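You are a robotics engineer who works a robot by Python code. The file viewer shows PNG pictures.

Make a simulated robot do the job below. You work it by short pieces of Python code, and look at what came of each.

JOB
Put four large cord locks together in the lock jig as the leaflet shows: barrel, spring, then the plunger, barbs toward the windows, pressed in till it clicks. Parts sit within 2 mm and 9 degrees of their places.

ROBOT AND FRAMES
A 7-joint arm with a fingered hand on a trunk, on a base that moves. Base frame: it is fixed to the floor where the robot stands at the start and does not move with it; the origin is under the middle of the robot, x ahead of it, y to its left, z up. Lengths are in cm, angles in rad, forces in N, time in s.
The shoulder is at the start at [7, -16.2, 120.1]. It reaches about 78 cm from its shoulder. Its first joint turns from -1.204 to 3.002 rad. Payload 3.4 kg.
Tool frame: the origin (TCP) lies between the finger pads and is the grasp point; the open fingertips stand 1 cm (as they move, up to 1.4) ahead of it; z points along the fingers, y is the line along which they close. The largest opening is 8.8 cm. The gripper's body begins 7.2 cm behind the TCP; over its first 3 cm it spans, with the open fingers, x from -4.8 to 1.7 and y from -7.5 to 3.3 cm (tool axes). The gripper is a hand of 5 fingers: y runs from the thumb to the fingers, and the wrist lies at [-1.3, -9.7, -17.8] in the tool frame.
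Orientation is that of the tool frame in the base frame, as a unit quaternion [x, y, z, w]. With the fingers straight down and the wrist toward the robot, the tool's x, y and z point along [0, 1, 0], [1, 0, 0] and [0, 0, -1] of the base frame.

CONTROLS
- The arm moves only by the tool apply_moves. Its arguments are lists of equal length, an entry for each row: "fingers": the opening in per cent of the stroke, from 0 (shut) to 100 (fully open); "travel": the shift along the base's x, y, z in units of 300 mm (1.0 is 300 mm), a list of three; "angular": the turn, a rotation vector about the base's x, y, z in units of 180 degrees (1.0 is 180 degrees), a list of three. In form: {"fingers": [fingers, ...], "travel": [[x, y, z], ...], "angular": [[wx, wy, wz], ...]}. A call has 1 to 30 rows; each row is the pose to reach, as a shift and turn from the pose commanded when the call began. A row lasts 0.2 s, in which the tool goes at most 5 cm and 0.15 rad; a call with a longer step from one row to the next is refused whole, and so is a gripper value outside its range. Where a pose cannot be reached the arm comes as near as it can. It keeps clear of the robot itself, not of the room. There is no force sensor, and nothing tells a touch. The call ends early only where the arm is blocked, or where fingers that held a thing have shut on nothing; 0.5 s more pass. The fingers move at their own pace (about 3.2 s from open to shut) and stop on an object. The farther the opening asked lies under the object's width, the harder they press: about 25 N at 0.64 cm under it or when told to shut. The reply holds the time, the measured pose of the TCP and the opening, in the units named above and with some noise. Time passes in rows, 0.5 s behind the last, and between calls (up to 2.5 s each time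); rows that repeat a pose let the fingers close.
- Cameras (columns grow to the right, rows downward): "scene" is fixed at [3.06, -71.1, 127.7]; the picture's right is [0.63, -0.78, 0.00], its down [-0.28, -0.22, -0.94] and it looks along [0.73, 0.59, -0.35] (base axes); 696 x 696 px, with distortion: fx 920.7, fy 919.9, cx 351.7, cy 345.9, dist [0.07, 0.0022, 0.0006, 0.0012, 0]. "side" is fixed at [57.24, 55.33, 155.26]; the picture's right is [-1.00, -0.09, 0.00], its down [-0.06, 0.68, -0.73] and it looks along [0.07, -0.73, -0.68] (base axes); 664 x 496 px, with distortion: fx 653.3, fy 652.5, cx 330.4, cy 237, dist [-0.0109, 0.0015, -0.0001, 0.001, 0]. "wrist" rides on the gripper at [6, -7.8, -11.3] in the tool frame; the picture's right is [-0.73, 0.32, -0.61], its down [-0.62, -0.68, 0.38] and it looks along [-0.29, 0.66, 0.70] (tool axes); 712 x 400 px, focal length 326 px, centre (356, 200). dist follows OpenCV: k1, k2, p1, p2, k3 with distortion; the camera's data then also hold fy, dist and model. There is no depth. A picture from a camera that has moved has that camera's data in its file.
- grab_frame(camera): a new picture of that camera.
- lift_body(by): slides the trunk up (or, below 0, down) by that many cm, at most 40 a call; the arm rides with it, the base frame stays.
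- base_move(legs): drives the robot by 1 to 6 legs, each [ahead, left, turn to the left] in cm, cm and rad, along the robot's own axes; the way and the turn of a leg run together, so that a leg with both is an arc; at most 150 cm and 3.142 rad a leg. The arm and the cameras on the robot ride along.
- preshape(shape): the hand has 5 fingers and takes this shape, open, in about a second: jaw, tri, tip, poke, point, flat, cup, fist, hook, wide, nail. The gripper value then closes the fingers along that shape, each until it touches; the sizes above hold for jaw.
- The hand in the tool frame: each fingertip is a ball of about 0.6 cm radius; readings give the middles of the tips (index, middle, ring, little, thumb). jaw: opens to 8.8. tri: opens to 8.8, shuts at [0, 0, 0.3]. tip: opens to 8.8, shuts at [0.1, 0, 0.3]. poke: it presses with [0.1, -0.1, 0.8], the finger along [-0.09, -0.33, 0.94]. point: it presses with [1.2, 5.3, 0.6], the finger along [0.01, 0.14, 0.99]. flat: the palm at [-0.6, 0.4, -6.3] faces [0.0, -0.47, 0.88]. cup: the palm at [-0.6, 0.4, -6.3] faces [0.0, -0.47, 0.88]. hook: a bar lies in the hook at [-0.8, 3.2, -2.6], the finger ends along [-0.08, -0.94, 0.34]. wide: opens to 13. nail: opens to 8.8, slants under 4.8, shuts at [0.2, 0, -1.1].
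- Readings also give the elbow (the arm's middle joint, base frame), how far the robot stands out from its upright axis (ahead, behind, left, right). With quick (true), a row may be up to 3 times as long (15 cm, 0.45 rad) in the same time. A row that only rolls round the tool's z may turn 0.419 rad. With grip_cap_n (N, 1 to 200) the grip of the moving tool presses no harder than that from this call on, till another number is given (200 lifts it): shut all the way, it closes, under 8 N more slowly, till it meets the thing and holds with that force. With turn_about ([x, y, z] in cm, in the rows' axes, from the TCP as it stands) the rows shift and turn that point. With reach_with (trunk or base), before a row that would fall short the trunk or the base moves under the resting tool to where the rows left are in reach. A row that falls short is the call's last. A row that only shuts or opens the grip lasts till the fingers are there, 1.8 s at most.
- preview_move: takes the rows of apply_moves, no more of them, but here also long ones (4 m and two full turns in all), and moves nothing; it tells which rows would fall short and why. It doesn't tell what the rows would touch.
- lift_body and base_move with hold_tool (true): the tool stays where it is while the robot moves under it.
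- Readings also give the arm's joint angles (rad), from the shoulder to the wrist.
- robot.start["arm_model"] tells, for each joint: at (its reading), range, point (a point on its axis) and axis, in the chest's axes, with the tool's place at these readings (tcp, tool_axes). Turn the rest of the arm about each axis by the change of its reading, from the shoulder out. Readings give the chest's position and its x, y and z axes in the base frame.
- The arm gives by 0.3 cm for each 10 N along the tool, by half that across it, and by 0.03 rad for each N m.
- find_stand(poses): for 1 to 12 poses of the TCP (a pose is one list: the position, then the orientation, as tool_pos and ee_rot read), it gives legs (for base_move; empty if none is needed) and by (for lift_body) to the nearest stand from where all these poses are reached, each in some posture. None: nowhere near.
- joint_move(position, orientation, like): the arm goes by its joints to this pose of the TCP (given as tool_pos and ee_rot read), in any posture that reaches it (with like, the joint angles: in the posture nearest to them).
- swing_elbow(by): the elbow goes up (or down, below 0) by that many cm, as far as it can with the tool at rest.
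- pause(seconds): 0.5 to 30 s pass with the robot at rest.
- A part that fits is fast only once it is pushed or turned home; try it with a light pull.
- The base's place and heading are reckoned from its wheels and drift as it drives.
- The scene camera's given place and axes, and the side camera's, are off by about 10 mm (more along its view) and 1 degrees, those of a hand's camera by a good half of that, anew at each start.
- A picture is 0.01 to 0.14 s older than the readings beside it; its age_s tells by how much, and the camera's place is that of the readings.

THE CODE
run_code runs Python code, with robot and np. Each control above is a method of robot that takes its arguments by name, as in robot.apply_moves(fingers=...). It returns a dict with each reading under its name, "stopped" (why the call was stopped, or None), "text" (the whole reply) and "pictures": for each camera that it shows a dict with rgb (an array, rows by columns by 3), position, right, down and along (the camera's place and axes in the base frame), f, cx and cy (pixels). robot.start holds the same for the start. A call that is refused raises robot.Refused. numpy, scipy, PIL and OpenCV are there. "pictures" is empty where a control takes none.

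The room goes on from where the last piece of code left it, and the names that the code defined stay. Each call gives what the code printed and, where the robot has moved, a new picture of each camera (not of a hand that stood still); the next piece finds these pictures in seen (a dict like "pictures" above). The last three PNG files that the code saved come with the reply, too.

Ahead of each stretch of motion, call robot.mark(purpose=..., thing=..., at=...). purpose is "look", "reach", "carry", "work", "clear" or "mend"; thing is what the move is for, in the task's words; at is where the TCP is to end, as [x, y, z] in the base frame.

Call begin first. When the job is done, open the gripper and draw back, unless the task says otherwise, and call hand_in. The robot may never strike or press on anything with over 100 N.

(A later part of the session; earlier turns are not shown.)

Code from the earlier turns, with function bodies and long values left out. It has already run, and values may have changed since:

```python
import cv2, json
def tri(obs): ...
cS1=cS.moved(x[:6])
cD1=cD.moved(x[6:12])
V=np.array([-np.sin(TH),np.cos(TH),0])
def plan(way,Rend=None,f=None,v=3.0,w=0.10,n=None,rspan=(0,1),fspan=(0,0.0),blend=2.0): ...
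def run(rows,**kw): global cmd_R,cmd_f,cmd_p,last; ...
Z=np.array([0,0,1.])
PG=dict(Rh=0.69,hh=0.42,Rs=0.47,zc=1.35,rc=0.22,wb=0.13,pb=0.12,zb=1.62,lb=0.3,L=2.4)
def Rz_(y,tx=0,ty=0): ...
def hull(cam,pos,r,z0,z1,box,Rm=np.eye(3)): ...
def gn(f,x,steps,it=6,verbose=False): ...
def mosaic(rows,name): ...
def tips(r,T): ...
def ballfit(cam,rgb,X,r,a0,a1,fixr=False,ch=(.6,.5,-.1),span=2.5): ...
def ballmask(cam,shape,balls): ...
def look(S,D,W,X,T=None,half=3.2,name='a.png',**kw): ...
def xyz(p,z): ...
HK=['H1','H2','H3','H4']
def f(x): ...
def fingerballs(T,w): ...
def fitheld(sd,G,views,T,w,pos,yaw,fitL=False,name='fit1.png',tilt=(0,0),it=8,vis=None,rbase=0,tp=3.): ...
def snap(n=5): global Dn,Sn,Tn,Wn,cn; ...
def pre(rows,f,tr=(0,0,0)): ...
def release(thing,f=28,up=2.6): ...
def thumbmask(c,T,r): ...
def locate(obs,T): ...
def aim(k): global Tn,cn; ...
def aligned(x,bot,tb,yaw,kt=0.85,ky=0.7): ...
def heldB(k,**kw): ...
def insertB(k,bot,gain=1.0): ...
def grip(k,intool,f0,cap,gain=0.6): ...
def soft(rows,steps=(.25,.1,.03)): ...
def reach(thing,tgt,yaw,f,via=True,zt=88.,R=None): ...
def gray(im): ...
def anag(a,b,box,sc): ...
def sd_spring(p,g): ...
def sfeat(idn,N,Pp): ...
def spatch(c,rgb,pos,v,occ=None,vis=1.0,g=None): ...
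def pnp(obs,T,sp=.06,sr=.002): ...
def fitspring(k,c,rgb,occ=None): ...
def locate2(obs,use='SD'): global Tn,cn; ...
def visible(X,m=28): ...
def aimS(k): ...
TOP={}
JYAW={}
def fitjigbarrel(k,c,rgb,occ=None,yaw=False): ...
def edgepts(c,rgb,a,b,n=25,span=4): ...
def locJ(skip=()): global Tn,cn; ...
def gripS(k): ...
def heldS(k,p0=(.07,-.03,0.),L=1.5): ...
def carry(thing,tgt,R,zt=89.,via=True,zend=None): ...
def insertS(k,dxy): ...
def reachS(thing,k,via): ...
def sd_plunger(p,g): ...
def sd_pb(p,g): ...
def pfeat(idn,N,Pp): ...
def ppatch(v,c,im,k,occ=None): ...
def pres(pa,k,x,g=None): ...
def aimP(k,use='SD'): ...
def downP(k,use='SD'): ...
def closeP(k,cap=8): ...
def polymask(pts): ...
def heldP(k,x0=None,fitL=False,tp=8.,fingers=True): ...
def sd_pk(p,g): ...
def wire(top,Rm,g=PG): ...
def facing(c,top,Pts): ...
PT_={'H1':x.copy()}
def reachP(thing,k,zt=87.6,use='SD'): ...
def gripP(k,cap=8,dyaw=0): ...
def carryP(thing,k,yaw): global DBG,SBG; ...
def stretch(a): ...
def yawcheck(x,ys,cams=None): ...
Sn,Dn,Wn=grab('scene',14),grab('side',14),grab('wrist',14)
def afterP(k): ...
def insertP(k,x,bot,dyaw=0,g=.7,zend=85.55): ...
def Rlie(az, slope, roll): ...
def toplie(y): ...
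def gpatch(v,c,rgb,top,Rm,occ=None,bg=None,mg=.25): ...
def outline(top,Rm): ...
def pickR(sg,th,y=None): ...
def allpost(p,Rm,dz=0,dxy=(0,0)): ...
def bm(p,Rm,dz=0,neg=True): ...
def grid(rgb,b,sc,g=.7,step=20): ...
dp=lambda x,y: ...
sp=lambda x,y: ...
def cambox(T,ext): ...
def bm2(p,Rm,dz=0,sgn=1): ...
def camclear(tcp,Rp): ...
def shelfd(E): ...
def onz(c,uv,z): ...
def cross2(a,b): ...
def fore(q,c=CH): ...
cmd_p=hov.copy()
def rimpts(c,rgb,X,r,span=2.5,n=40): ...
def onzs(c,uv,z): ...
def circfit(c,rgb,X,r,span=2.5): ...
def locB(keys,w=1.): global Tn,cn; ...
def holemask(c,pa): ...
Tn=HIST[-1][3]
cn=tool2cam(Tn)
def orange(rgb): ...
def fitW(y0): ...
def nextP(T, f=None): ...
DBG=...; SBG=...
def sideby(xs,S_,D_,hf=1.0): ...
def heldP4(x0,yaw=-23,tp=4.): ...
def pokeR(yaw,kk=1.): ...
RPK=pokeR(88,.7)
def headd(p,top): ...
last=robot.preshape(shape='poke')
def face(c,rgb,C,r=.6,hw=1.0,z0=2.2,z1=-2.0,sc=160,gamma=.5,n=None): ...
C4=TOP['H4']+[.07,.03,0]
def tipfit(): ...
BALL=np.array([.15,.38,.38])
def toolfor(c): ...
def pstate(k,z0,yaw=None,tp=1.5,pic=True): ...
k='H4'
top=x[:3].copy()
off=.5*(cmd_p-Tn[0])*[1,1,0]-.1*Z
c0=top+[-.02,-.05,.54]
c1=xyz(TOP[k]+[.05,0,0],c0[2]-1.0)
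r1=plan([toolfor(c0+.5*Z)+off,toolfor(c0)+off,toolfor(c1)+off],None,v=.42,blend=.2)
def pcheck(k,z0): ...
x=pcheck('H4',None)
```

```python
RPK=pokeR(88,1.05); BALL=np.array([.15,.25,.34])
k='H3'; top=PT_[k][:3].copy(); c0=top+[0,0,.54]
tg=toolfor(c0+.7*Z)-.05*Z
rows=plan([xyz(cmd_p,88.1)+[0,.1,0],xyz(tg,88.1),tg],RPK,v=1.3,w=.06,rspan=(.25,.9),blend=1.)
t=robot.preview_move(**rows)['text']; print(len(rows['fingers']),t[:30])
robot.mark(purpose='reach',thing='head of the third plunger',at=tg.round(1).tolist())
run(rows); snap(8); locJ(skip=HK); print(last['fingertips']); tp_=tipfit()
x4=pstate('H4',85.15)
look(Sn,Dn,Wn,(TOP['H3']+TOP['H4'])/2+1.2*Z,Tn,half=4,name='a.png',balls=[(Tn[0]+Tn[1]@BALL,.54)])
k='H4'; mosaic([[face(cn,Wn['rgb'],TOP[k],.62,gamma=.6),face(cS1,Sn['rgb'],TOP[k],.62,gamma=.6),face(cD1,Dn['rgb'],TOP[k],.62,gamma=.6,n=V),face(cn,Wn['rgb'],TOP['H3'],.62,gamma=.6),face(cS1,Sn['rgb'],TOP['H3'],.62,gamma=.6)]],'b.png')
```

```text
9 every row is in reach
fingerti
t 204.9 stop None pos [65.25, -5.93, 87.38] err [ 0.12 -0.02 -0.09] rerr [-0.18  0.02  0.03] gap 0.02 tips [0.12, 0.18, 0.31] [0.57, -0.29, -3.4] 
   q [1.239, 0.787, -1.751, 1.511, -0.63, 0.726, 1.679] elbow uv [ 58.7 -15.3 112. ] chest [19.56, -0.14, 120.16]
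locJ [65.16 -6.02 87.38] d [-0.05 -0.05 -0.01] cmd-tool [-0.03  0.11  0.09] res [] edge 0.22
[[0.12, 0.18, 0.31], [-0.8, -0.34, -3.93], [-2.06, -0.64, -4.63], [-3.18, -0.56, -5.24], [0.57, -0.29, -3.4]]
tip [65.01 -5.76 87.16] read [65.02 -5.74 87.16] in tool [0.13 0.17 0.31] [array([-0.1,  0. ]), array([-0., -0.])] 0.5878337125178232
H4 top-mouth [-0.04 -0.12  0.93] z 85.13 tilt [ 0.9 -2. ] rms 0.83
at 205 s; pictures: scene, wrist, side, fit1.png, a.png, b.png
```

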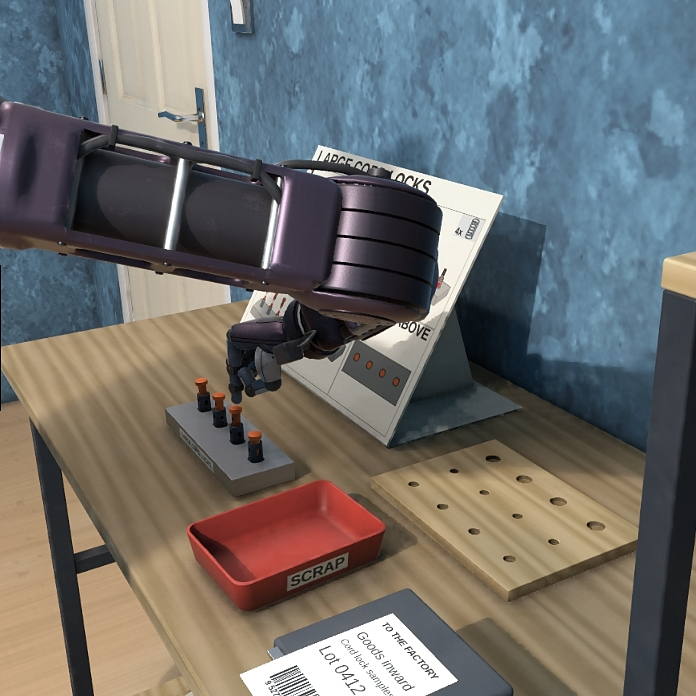

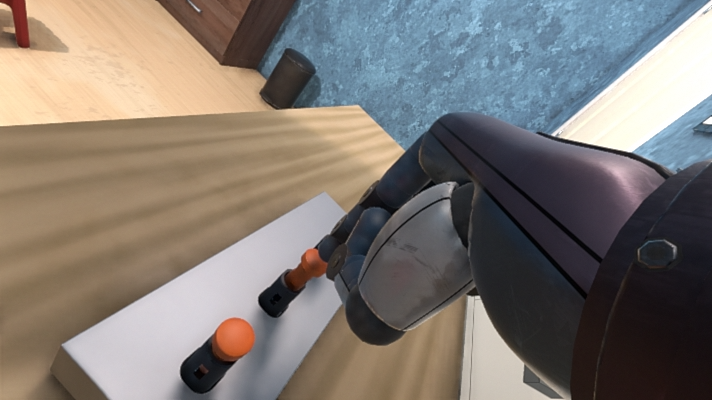

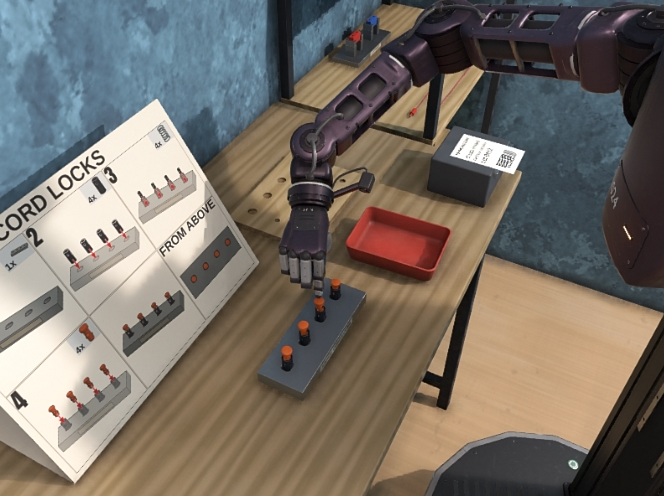

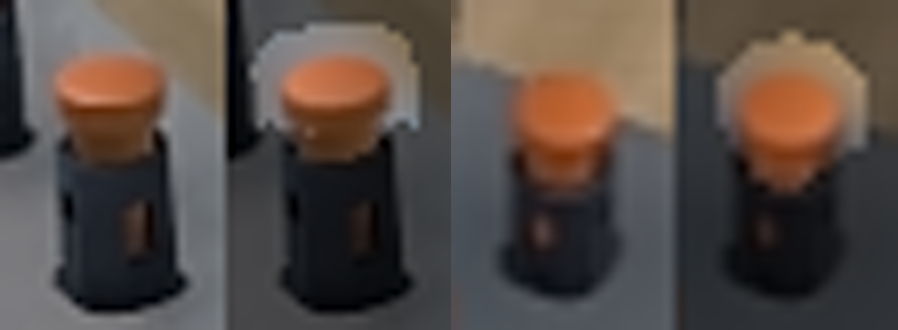

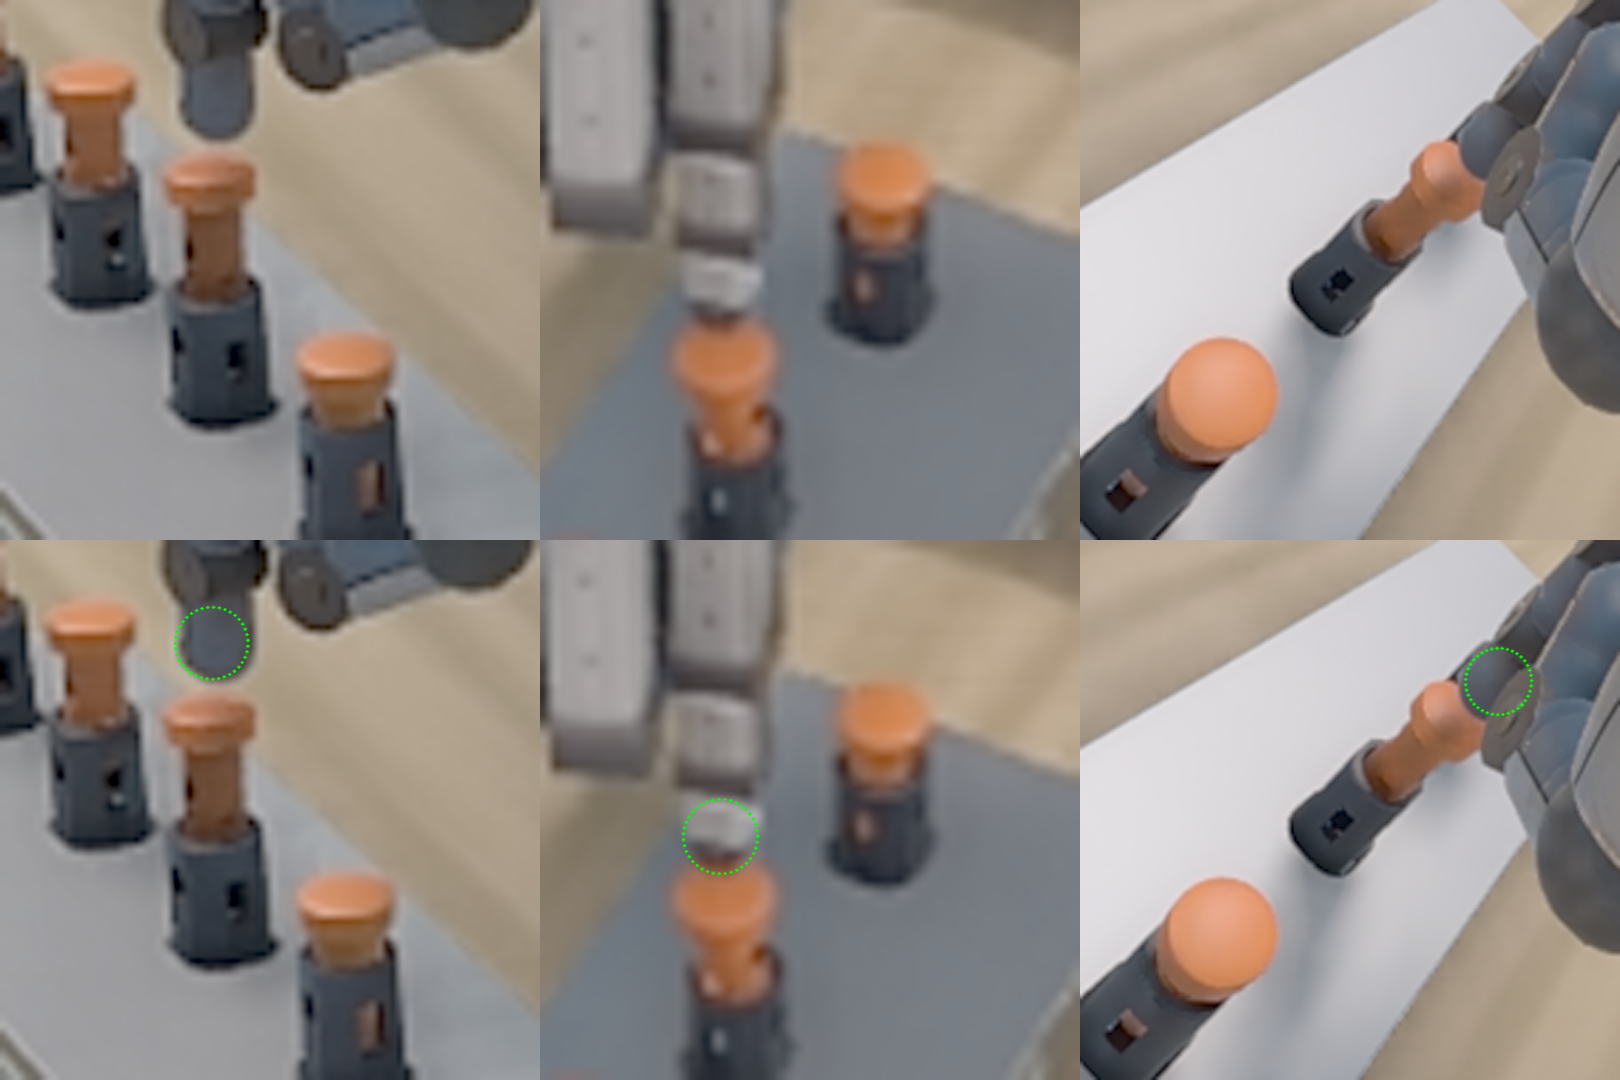

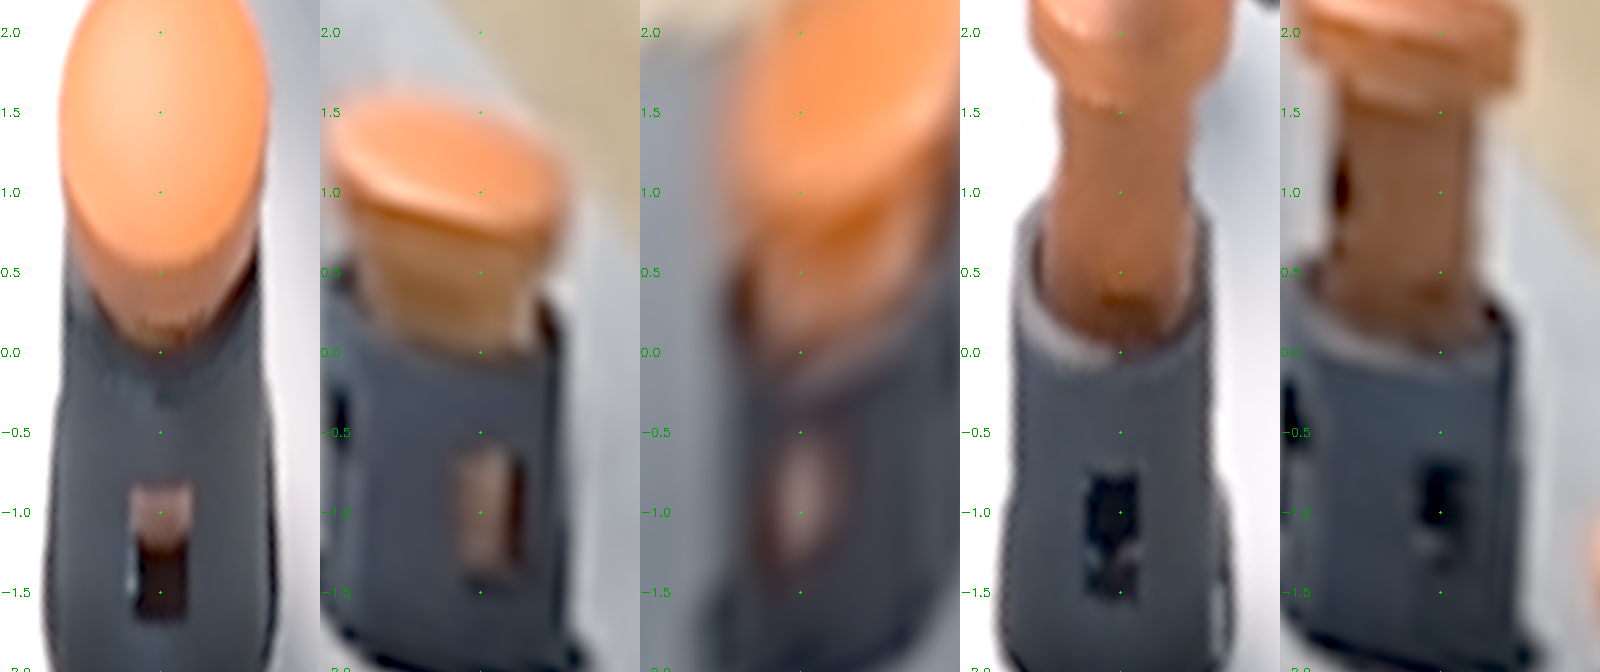

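```python
BALL=np.array([.13,.17,.31]); FIN={'H4':x4}
def press(k,thing,c0,e=(.02,-.12),zend=84.7):
    c1=xyz(TOP[k]+[0,-.02,0],c0[2]-.5); c2=xyz(TOP[k]+[e[0],e[1],0],zend)
    rows=plan([toolfor(c0+.1*Z),toolfor(c1),toolfor(c2)],None,v=.36,blend=.15); t=robot.preview_move(**rows)['text']
    if not t.startswith('every'): print(t); return
    robot.mark(purpose='work',thing=thing+', pressed in till it clicks',at=toolfor(xyz(c2,85.66)).round(1).tolist())
    run(rows); return pcheck(k,85.15)
x=press('H3','third plunger',np.array([64.94,-5.60,86.6])); print('a.png b.png fit1.png')
```

```text
t 207.4 stop None pos [64.97, -5.96, 85.79] err [0.   0.11 0.87] rerr [ 0.39 -0.24  0.08] gap 0.02 tips [0.12, 0.18, 0.31] [0.57, -0.29, -3.4] 
   q [1.183, 0.768, -1.73, 1.464, -0.613, 0.735, 1.618] elbow uv [ 58.5 -15.1 110.7] chest [19.32, -0.29, 120.23]
locJ [64.96 -6.   85.74] d [-0.05 -0.01 -0.01] cmd-tool [ 0.01 -0.07 -0.82] res [] edge 0.17
ball [ 0.01 -0.05  1.34] [0.12, 0.18, 0.31]
H3 top-mouth [0.   0.06 0.81] z 85.0 tilt [-0.7 -2.8] rms 1.01
a.png b.png fit1.png
at 207 s; pictures: scene, wrist, side, a.png, b.png, fit1.png
```

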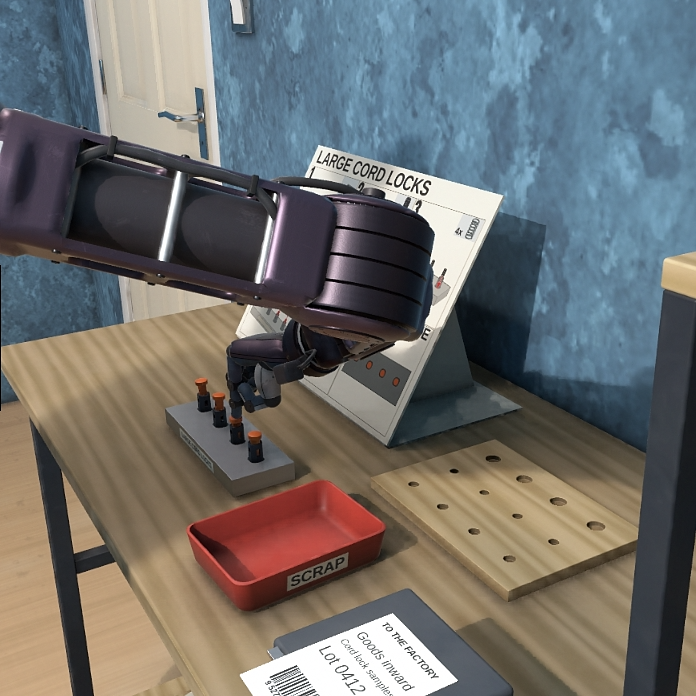

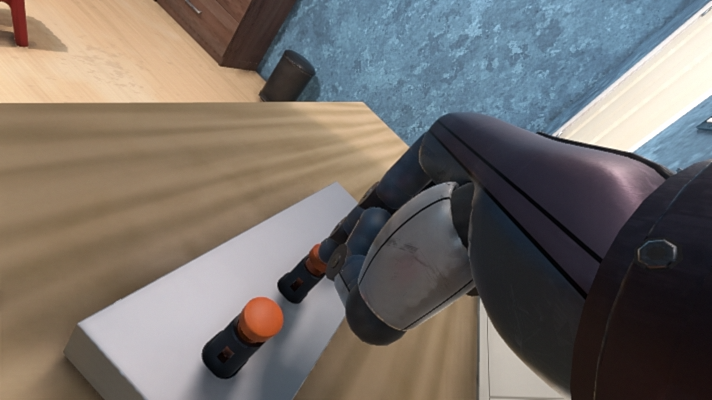

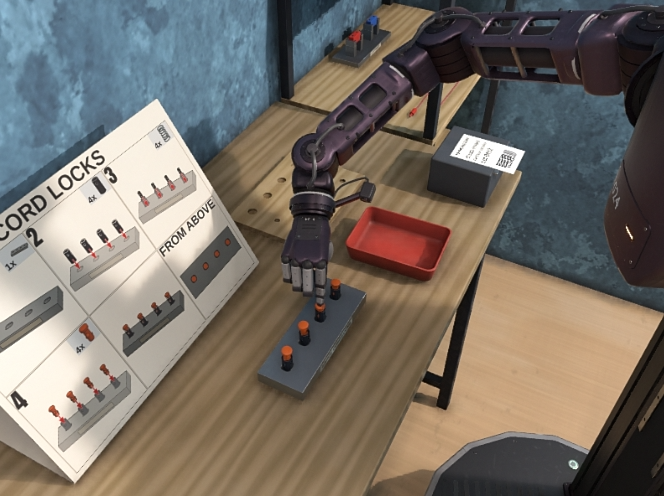

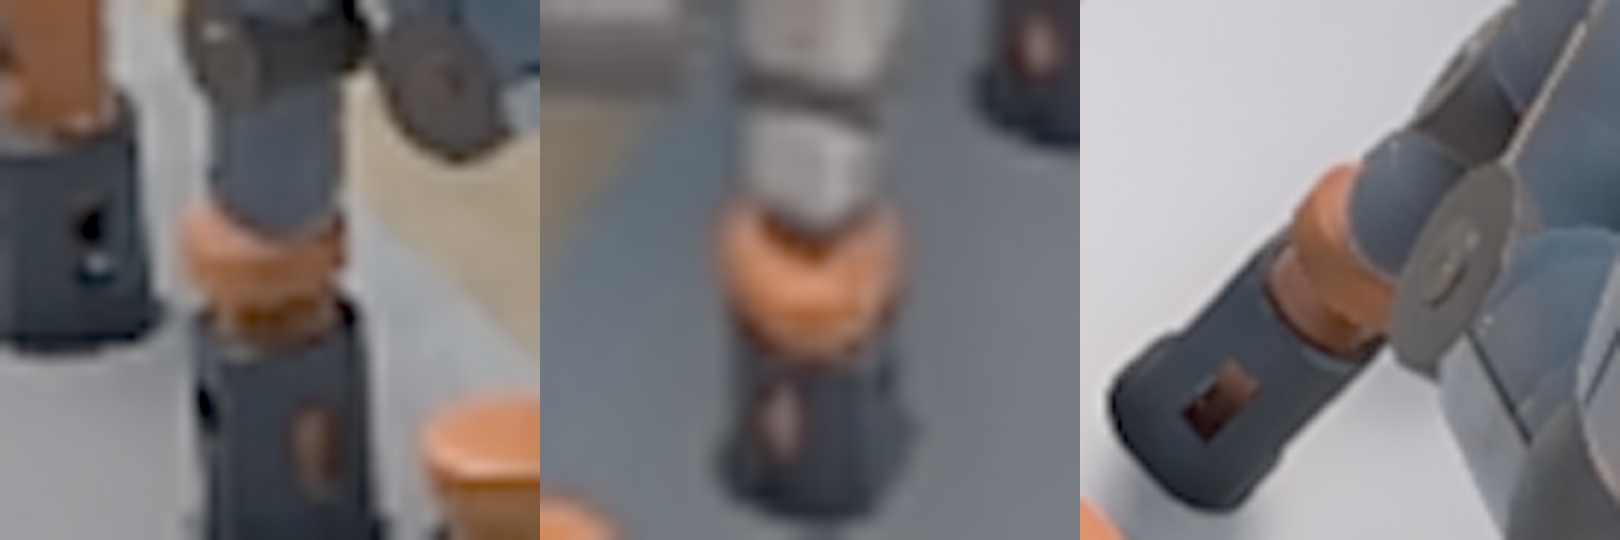

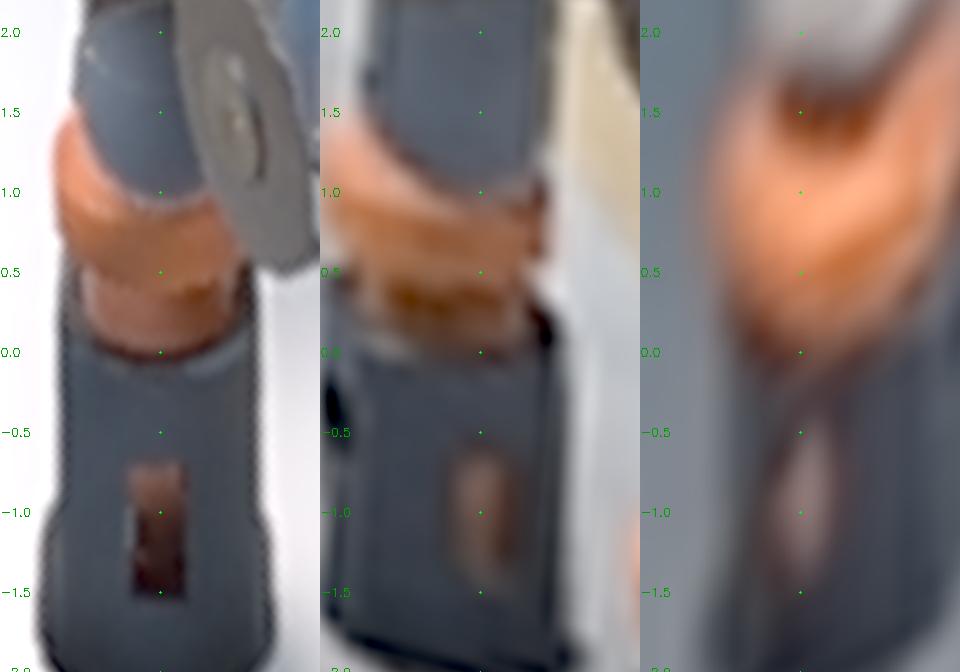

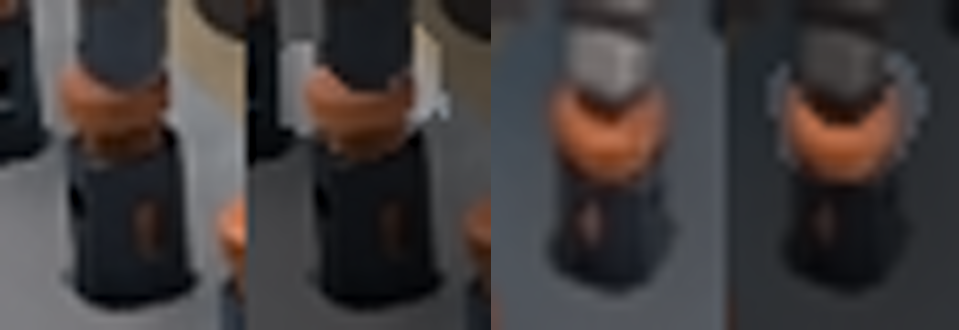

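```python
def nextover(kprev,k,thing):
    top=PT_[k][:3].copy(); tg=toolfor(top+[-.04,.08,.54+.62])
    rows=plan([xyz(cmd_p,87.7)+[0,.1,0],xyz(tg,87.8),tg],None,v=1.4,blend=1.2); t=robot.preview_move(**rows)['text']
    if not t.startswith('every'): print(t); return
    robot.mark(purpose='reach',thing='head of the '+thing,at=tg.round(1).tolist())
    run(rows); snap(8); locJ(skip=HK); print(last['fingertips'][0]); tp_=tipfit(); print('tip-top',(tp_-top).round(2))
    FIN[kprev]=pstate(kprev,85.1)
    look(Sn,Dn,Wn,(TOP[k]+TOP[kprev])/2+1.2*Z,Tn,half=4,name='a.png')
    mosaic([[face(cn,Wn['rgb'],TOP[kprev],.62,gamma=.6),face(cS1,Sn['rgb'],TOP[kprev],.62,gamma=.6),face(cD1,Dn['rgb'],TOP[kprev],.62,gamma=.6,n=V),face(cn,Wn['rgb'],TOP[k],.62,gamma=.6),face(cS1,Sn['rgb'],TOP[k],.62,gamma=.6)]],'b.png')
nextover('H3','H2','second plunger'); pstate('H4',85.1,pic=False); print('a.png b.png fit1.png')
```

```text
t 209.6 stop None pos [66.82, -1.43, 87.19] err [ 0.07 -0.01  0.01] rerr [ 0.06 -0.01  0.13] gap 0.02 tips [0.14, 0.02, 0.27] [0.57, -0.29, -3.4] 
   q [1.244, 0.651, -1.752, 1.431, -0.635, 0.688, 1.724] elbow uv [ 59.9 -11.6 111.3] chest [19.54, -0.16, 120.12]
locJ [66.83 -1.51 87.18] d [ 0.03 -0.02 -0.  ] cmd-tool [-0.08  0.09  0.  ] res [] edge 0.17
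[0.14, 0.02, 0.27]
tip [66.73 -1.28 86.9 ] read [66.67 -1.4  86.95] in tool [0.07 0.12 0.35] [array([-0.1,  0.1]), array([-0.1, -0.1])] 0.5789075745694631
tip-top [ 0.09 -0.05  1.1 ]
H3 top-mouth [-0.03 -0.01  0.82] z 85.01 tilt [-2.1 -1.5] rms 0.83
H4 top-mouth [-0.03 -0.1   0.93] z 85.12 tilt [ 1.4 -1.1] rms 0.8
a.png b.png fit1.png
at 210 s; pictures: scene, wrist, side, fit1.png, a.png, b.png
```

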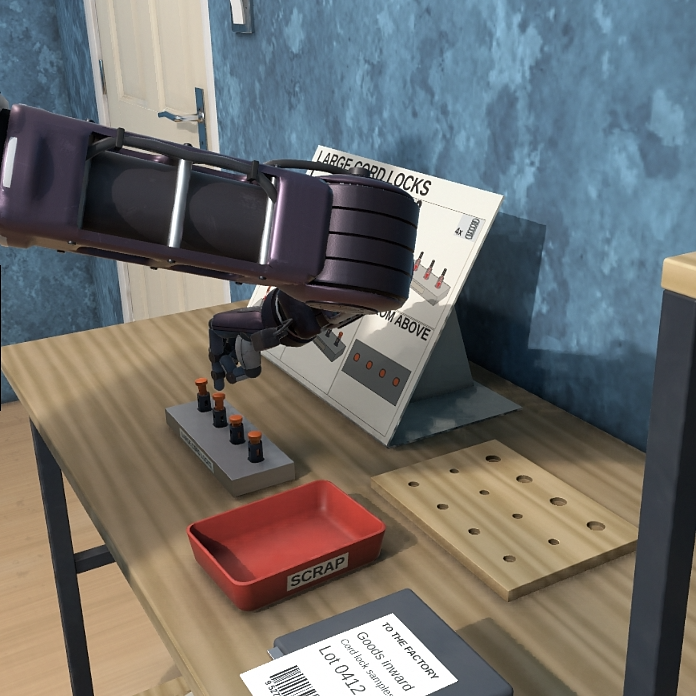

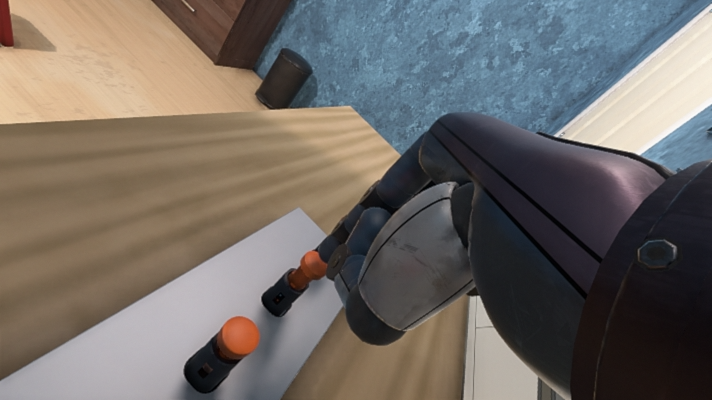

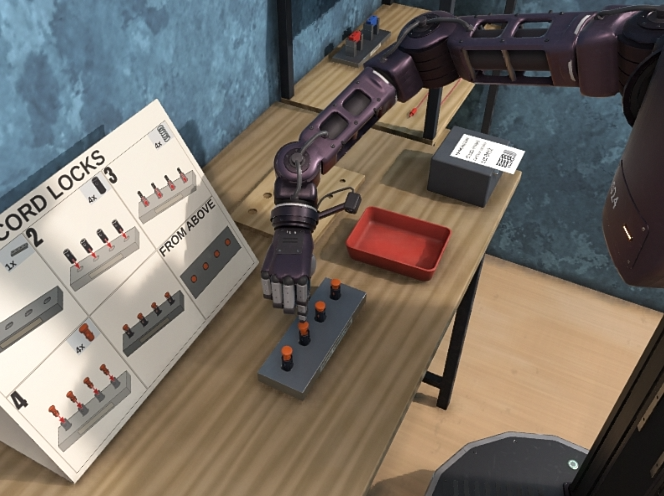

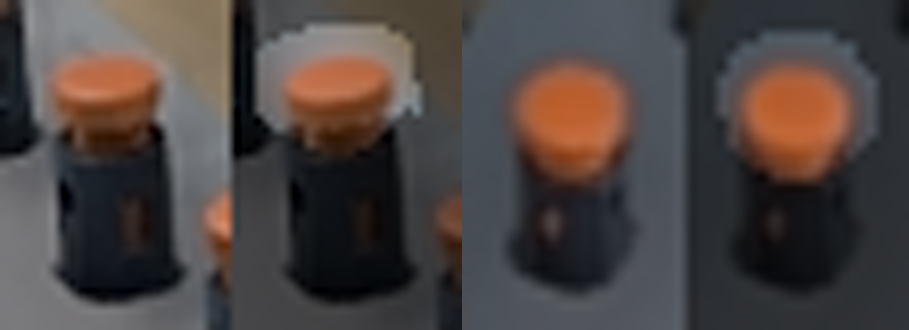

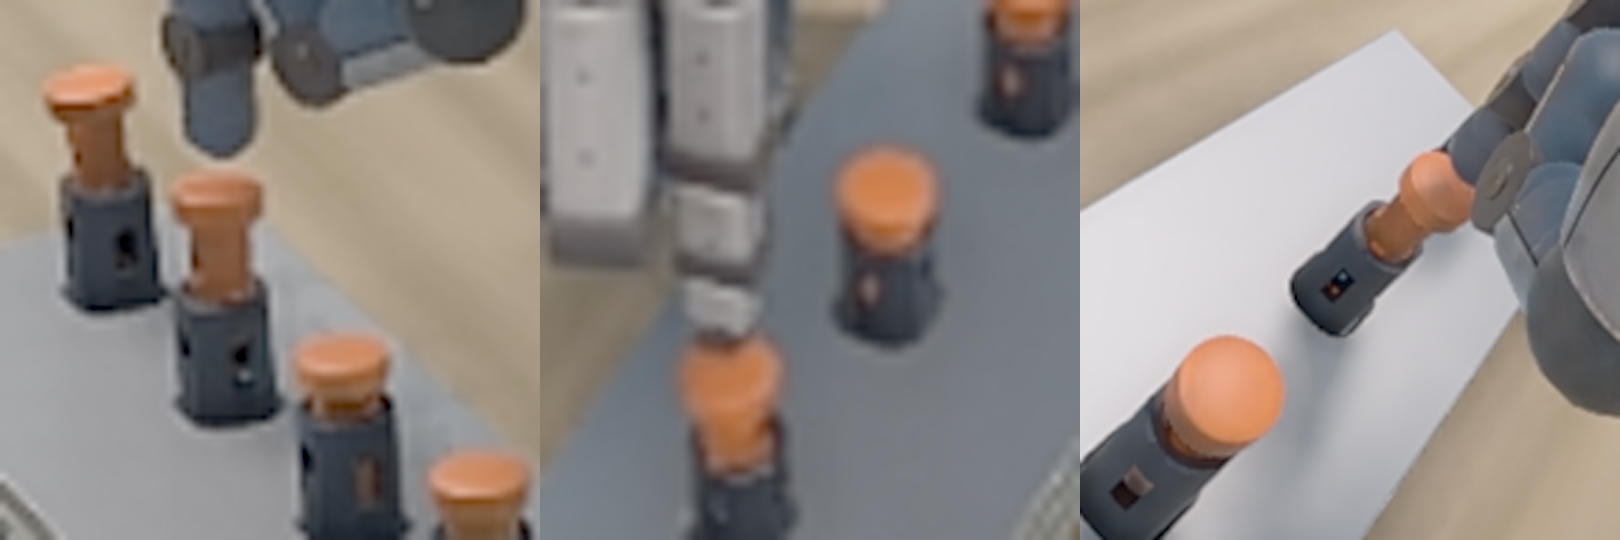

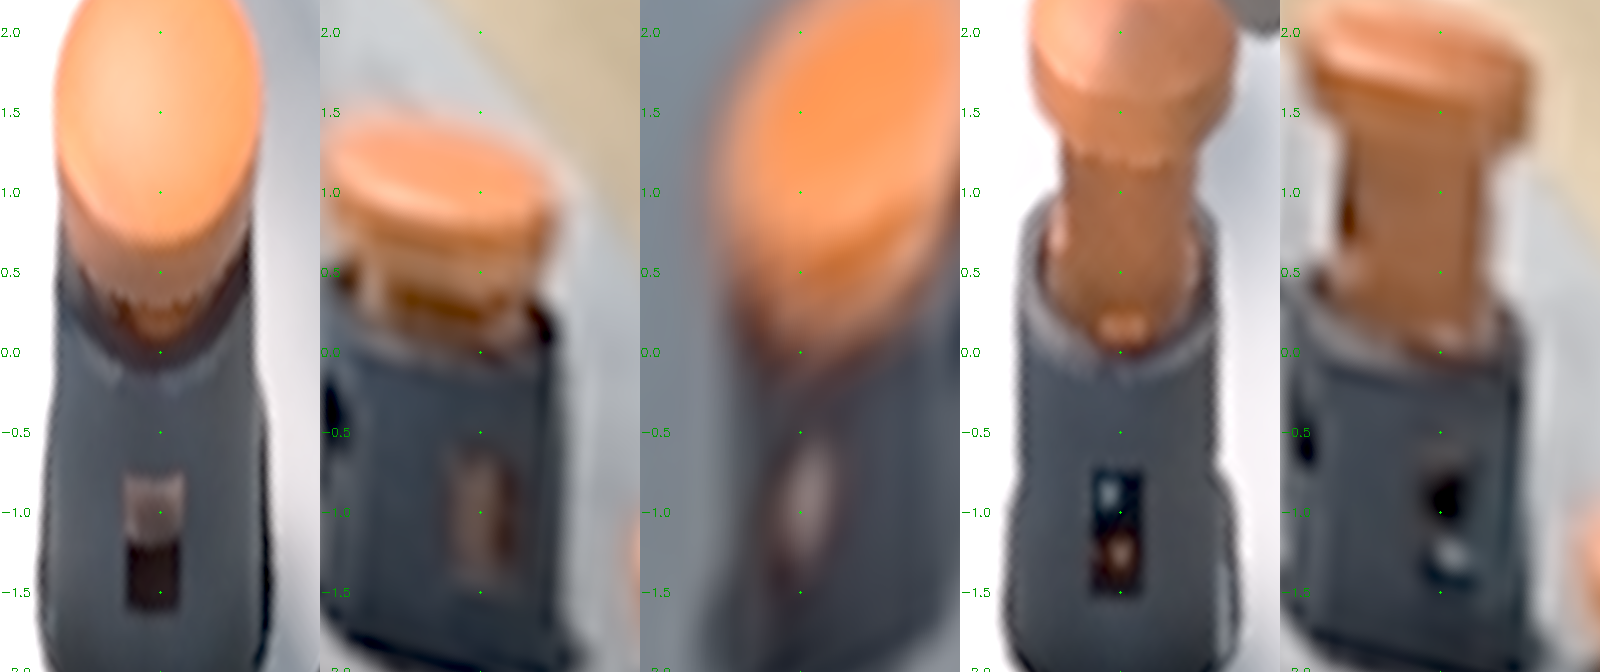

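```python
BALL=np.array([.11,.11,.32])
x=press('H2','second plunger',np.array([66.58,-1.24,86.35]),e=(.02,-.08)); print('a.png b.png fit1.png')
```

```text
t 211.8 stop None pos [66.62, -1.58, 85.73] err [-0.05 -0.07  0.78] rerr [0.39 0.01 0.  ] gap 0.02 tips [0.14, 0.02, 0.27] [0.57, -0.29, -3.4] 
   q [1.201, 0.637, -1.735, 1.391, -0.627, 0.693, 1.679] elbow uv [ 59.5 -11.2 110.1] chest [19.49, -0.3, 120.2]
locJ [66.66 -1.5  85.74] d [ 0.04 -0.01  0.  ] cmd-tool [ 0.01 -0.02 -0.79] res [] edge 0.16
ball [ 0.01 -0.06  1.3 ] [0.14, 0.02, 0.27]
H2 top-mouth [0.06 0.04 0.8 ] z 85.0 tilt [-1.2 -2.4] rms 1.35
a.png b.png fit1.png
at 212 s; pictures: scene, wrist, side, a.png, b.png, fit1.png
```

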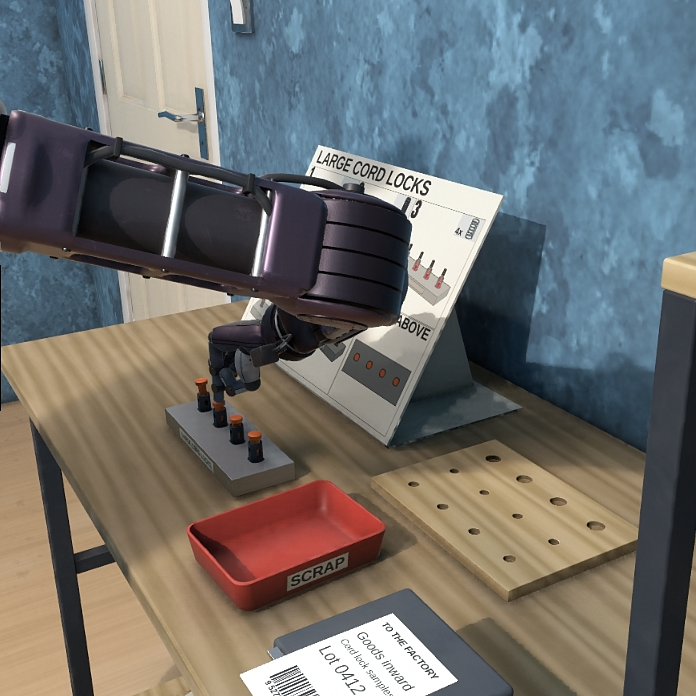

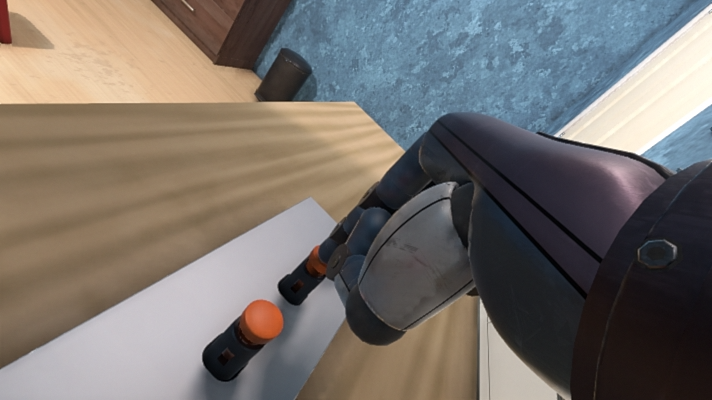

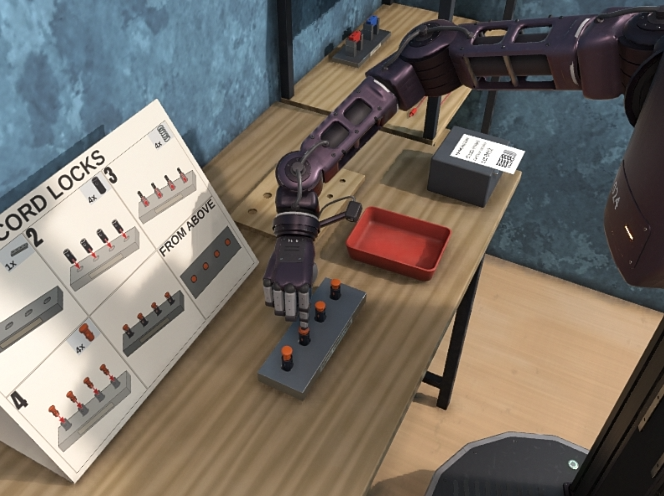

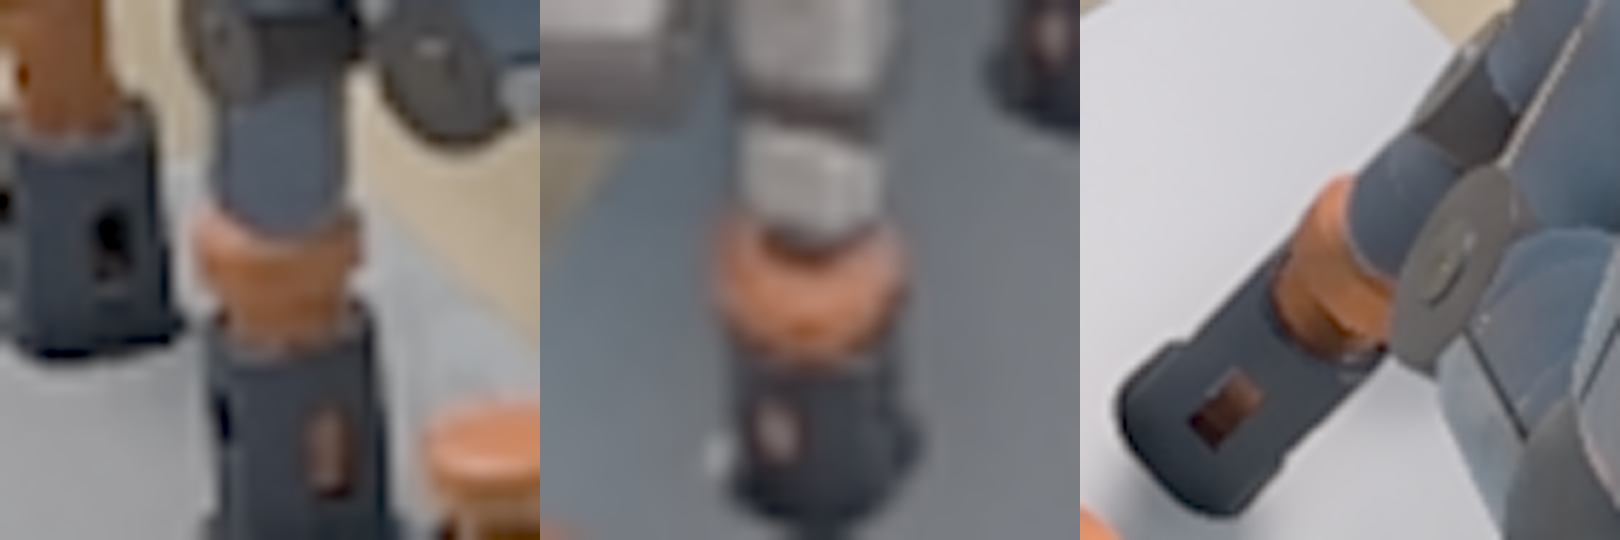

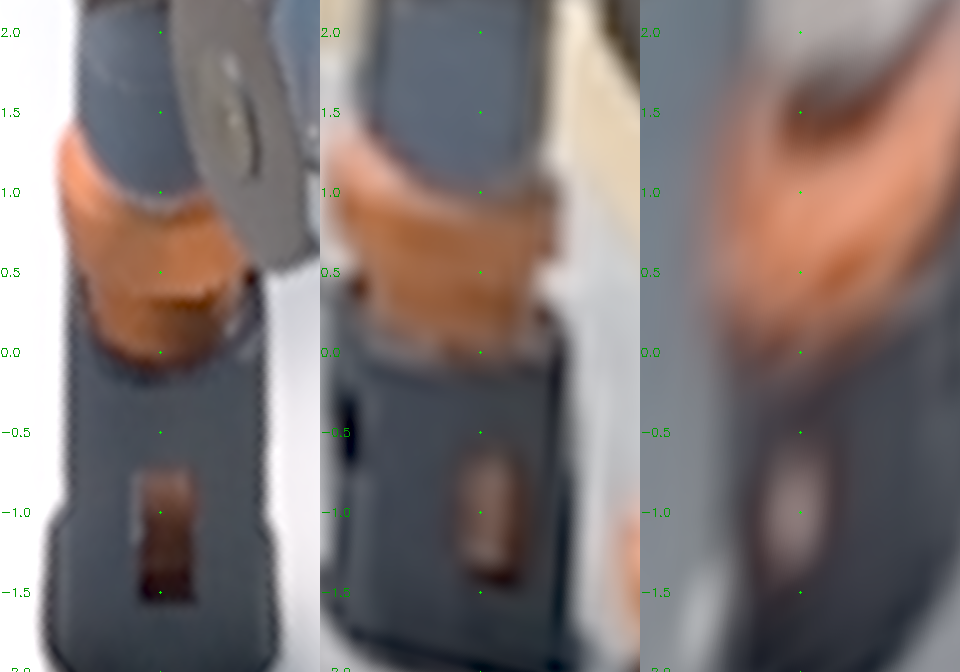

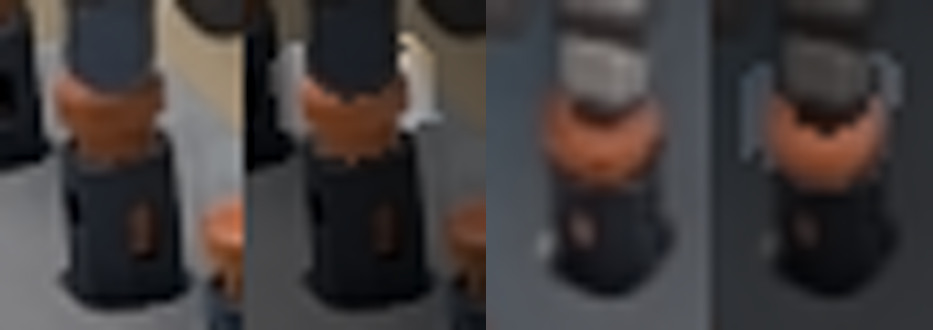

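```python
Sp,Wp,cp=Sn,Wn,cn
run(plan([cmd_p+[.01,.02,-.45]],n=3)); x=pcheck('H2',84.95)
k='H2'; mosaic([[face(cp,Wp['rgb'],TOP[k],.62,gamma=.6),face(cn,Wn['rgb'],TOP[k],.62,gamma=.6),face(cS1,Sp['rgb'],TOP[k],.62,gamma=.6),face(cS1,Sn['rgb'],TOP[k],.62,gamma=.6)]],'b.png'); print('a.png fit1.png')
```

```text
t 213.0 stop None pos [66.58, -1.47, 85.57] err [-0.1   0.02  1.07] rerr [ 0.52 -0.24  0.07] gap 0.02 tips [0.15, 0.1, 0.31] [0.57, -0.29, -3.4] 
   q [1.194, 0.634, -1.73, 1.381, -0.623, 0.7, 1.669] elbow uv [ 59.1 -11.1 109.8] chest [19.21, -0.31, 120.13]
locJ [66.66 -1.46 85.64] d [ 0.05 -0.01  0.02] cmd-tool [ 0.01 -0.03 -1.14] res [] edge 0.19
ball [ 0.02 -0.03  1.2 ] [0.15, 0.1, 0.31]
H2 top-mouth [0.02 0.02 0.81] z 85.01 tilt [ 1.  -7.6] rms 1.4
a.png fit1.png
at 213 s; pictures: scene, wrist, side, a.png, fit1.png, b.png
```

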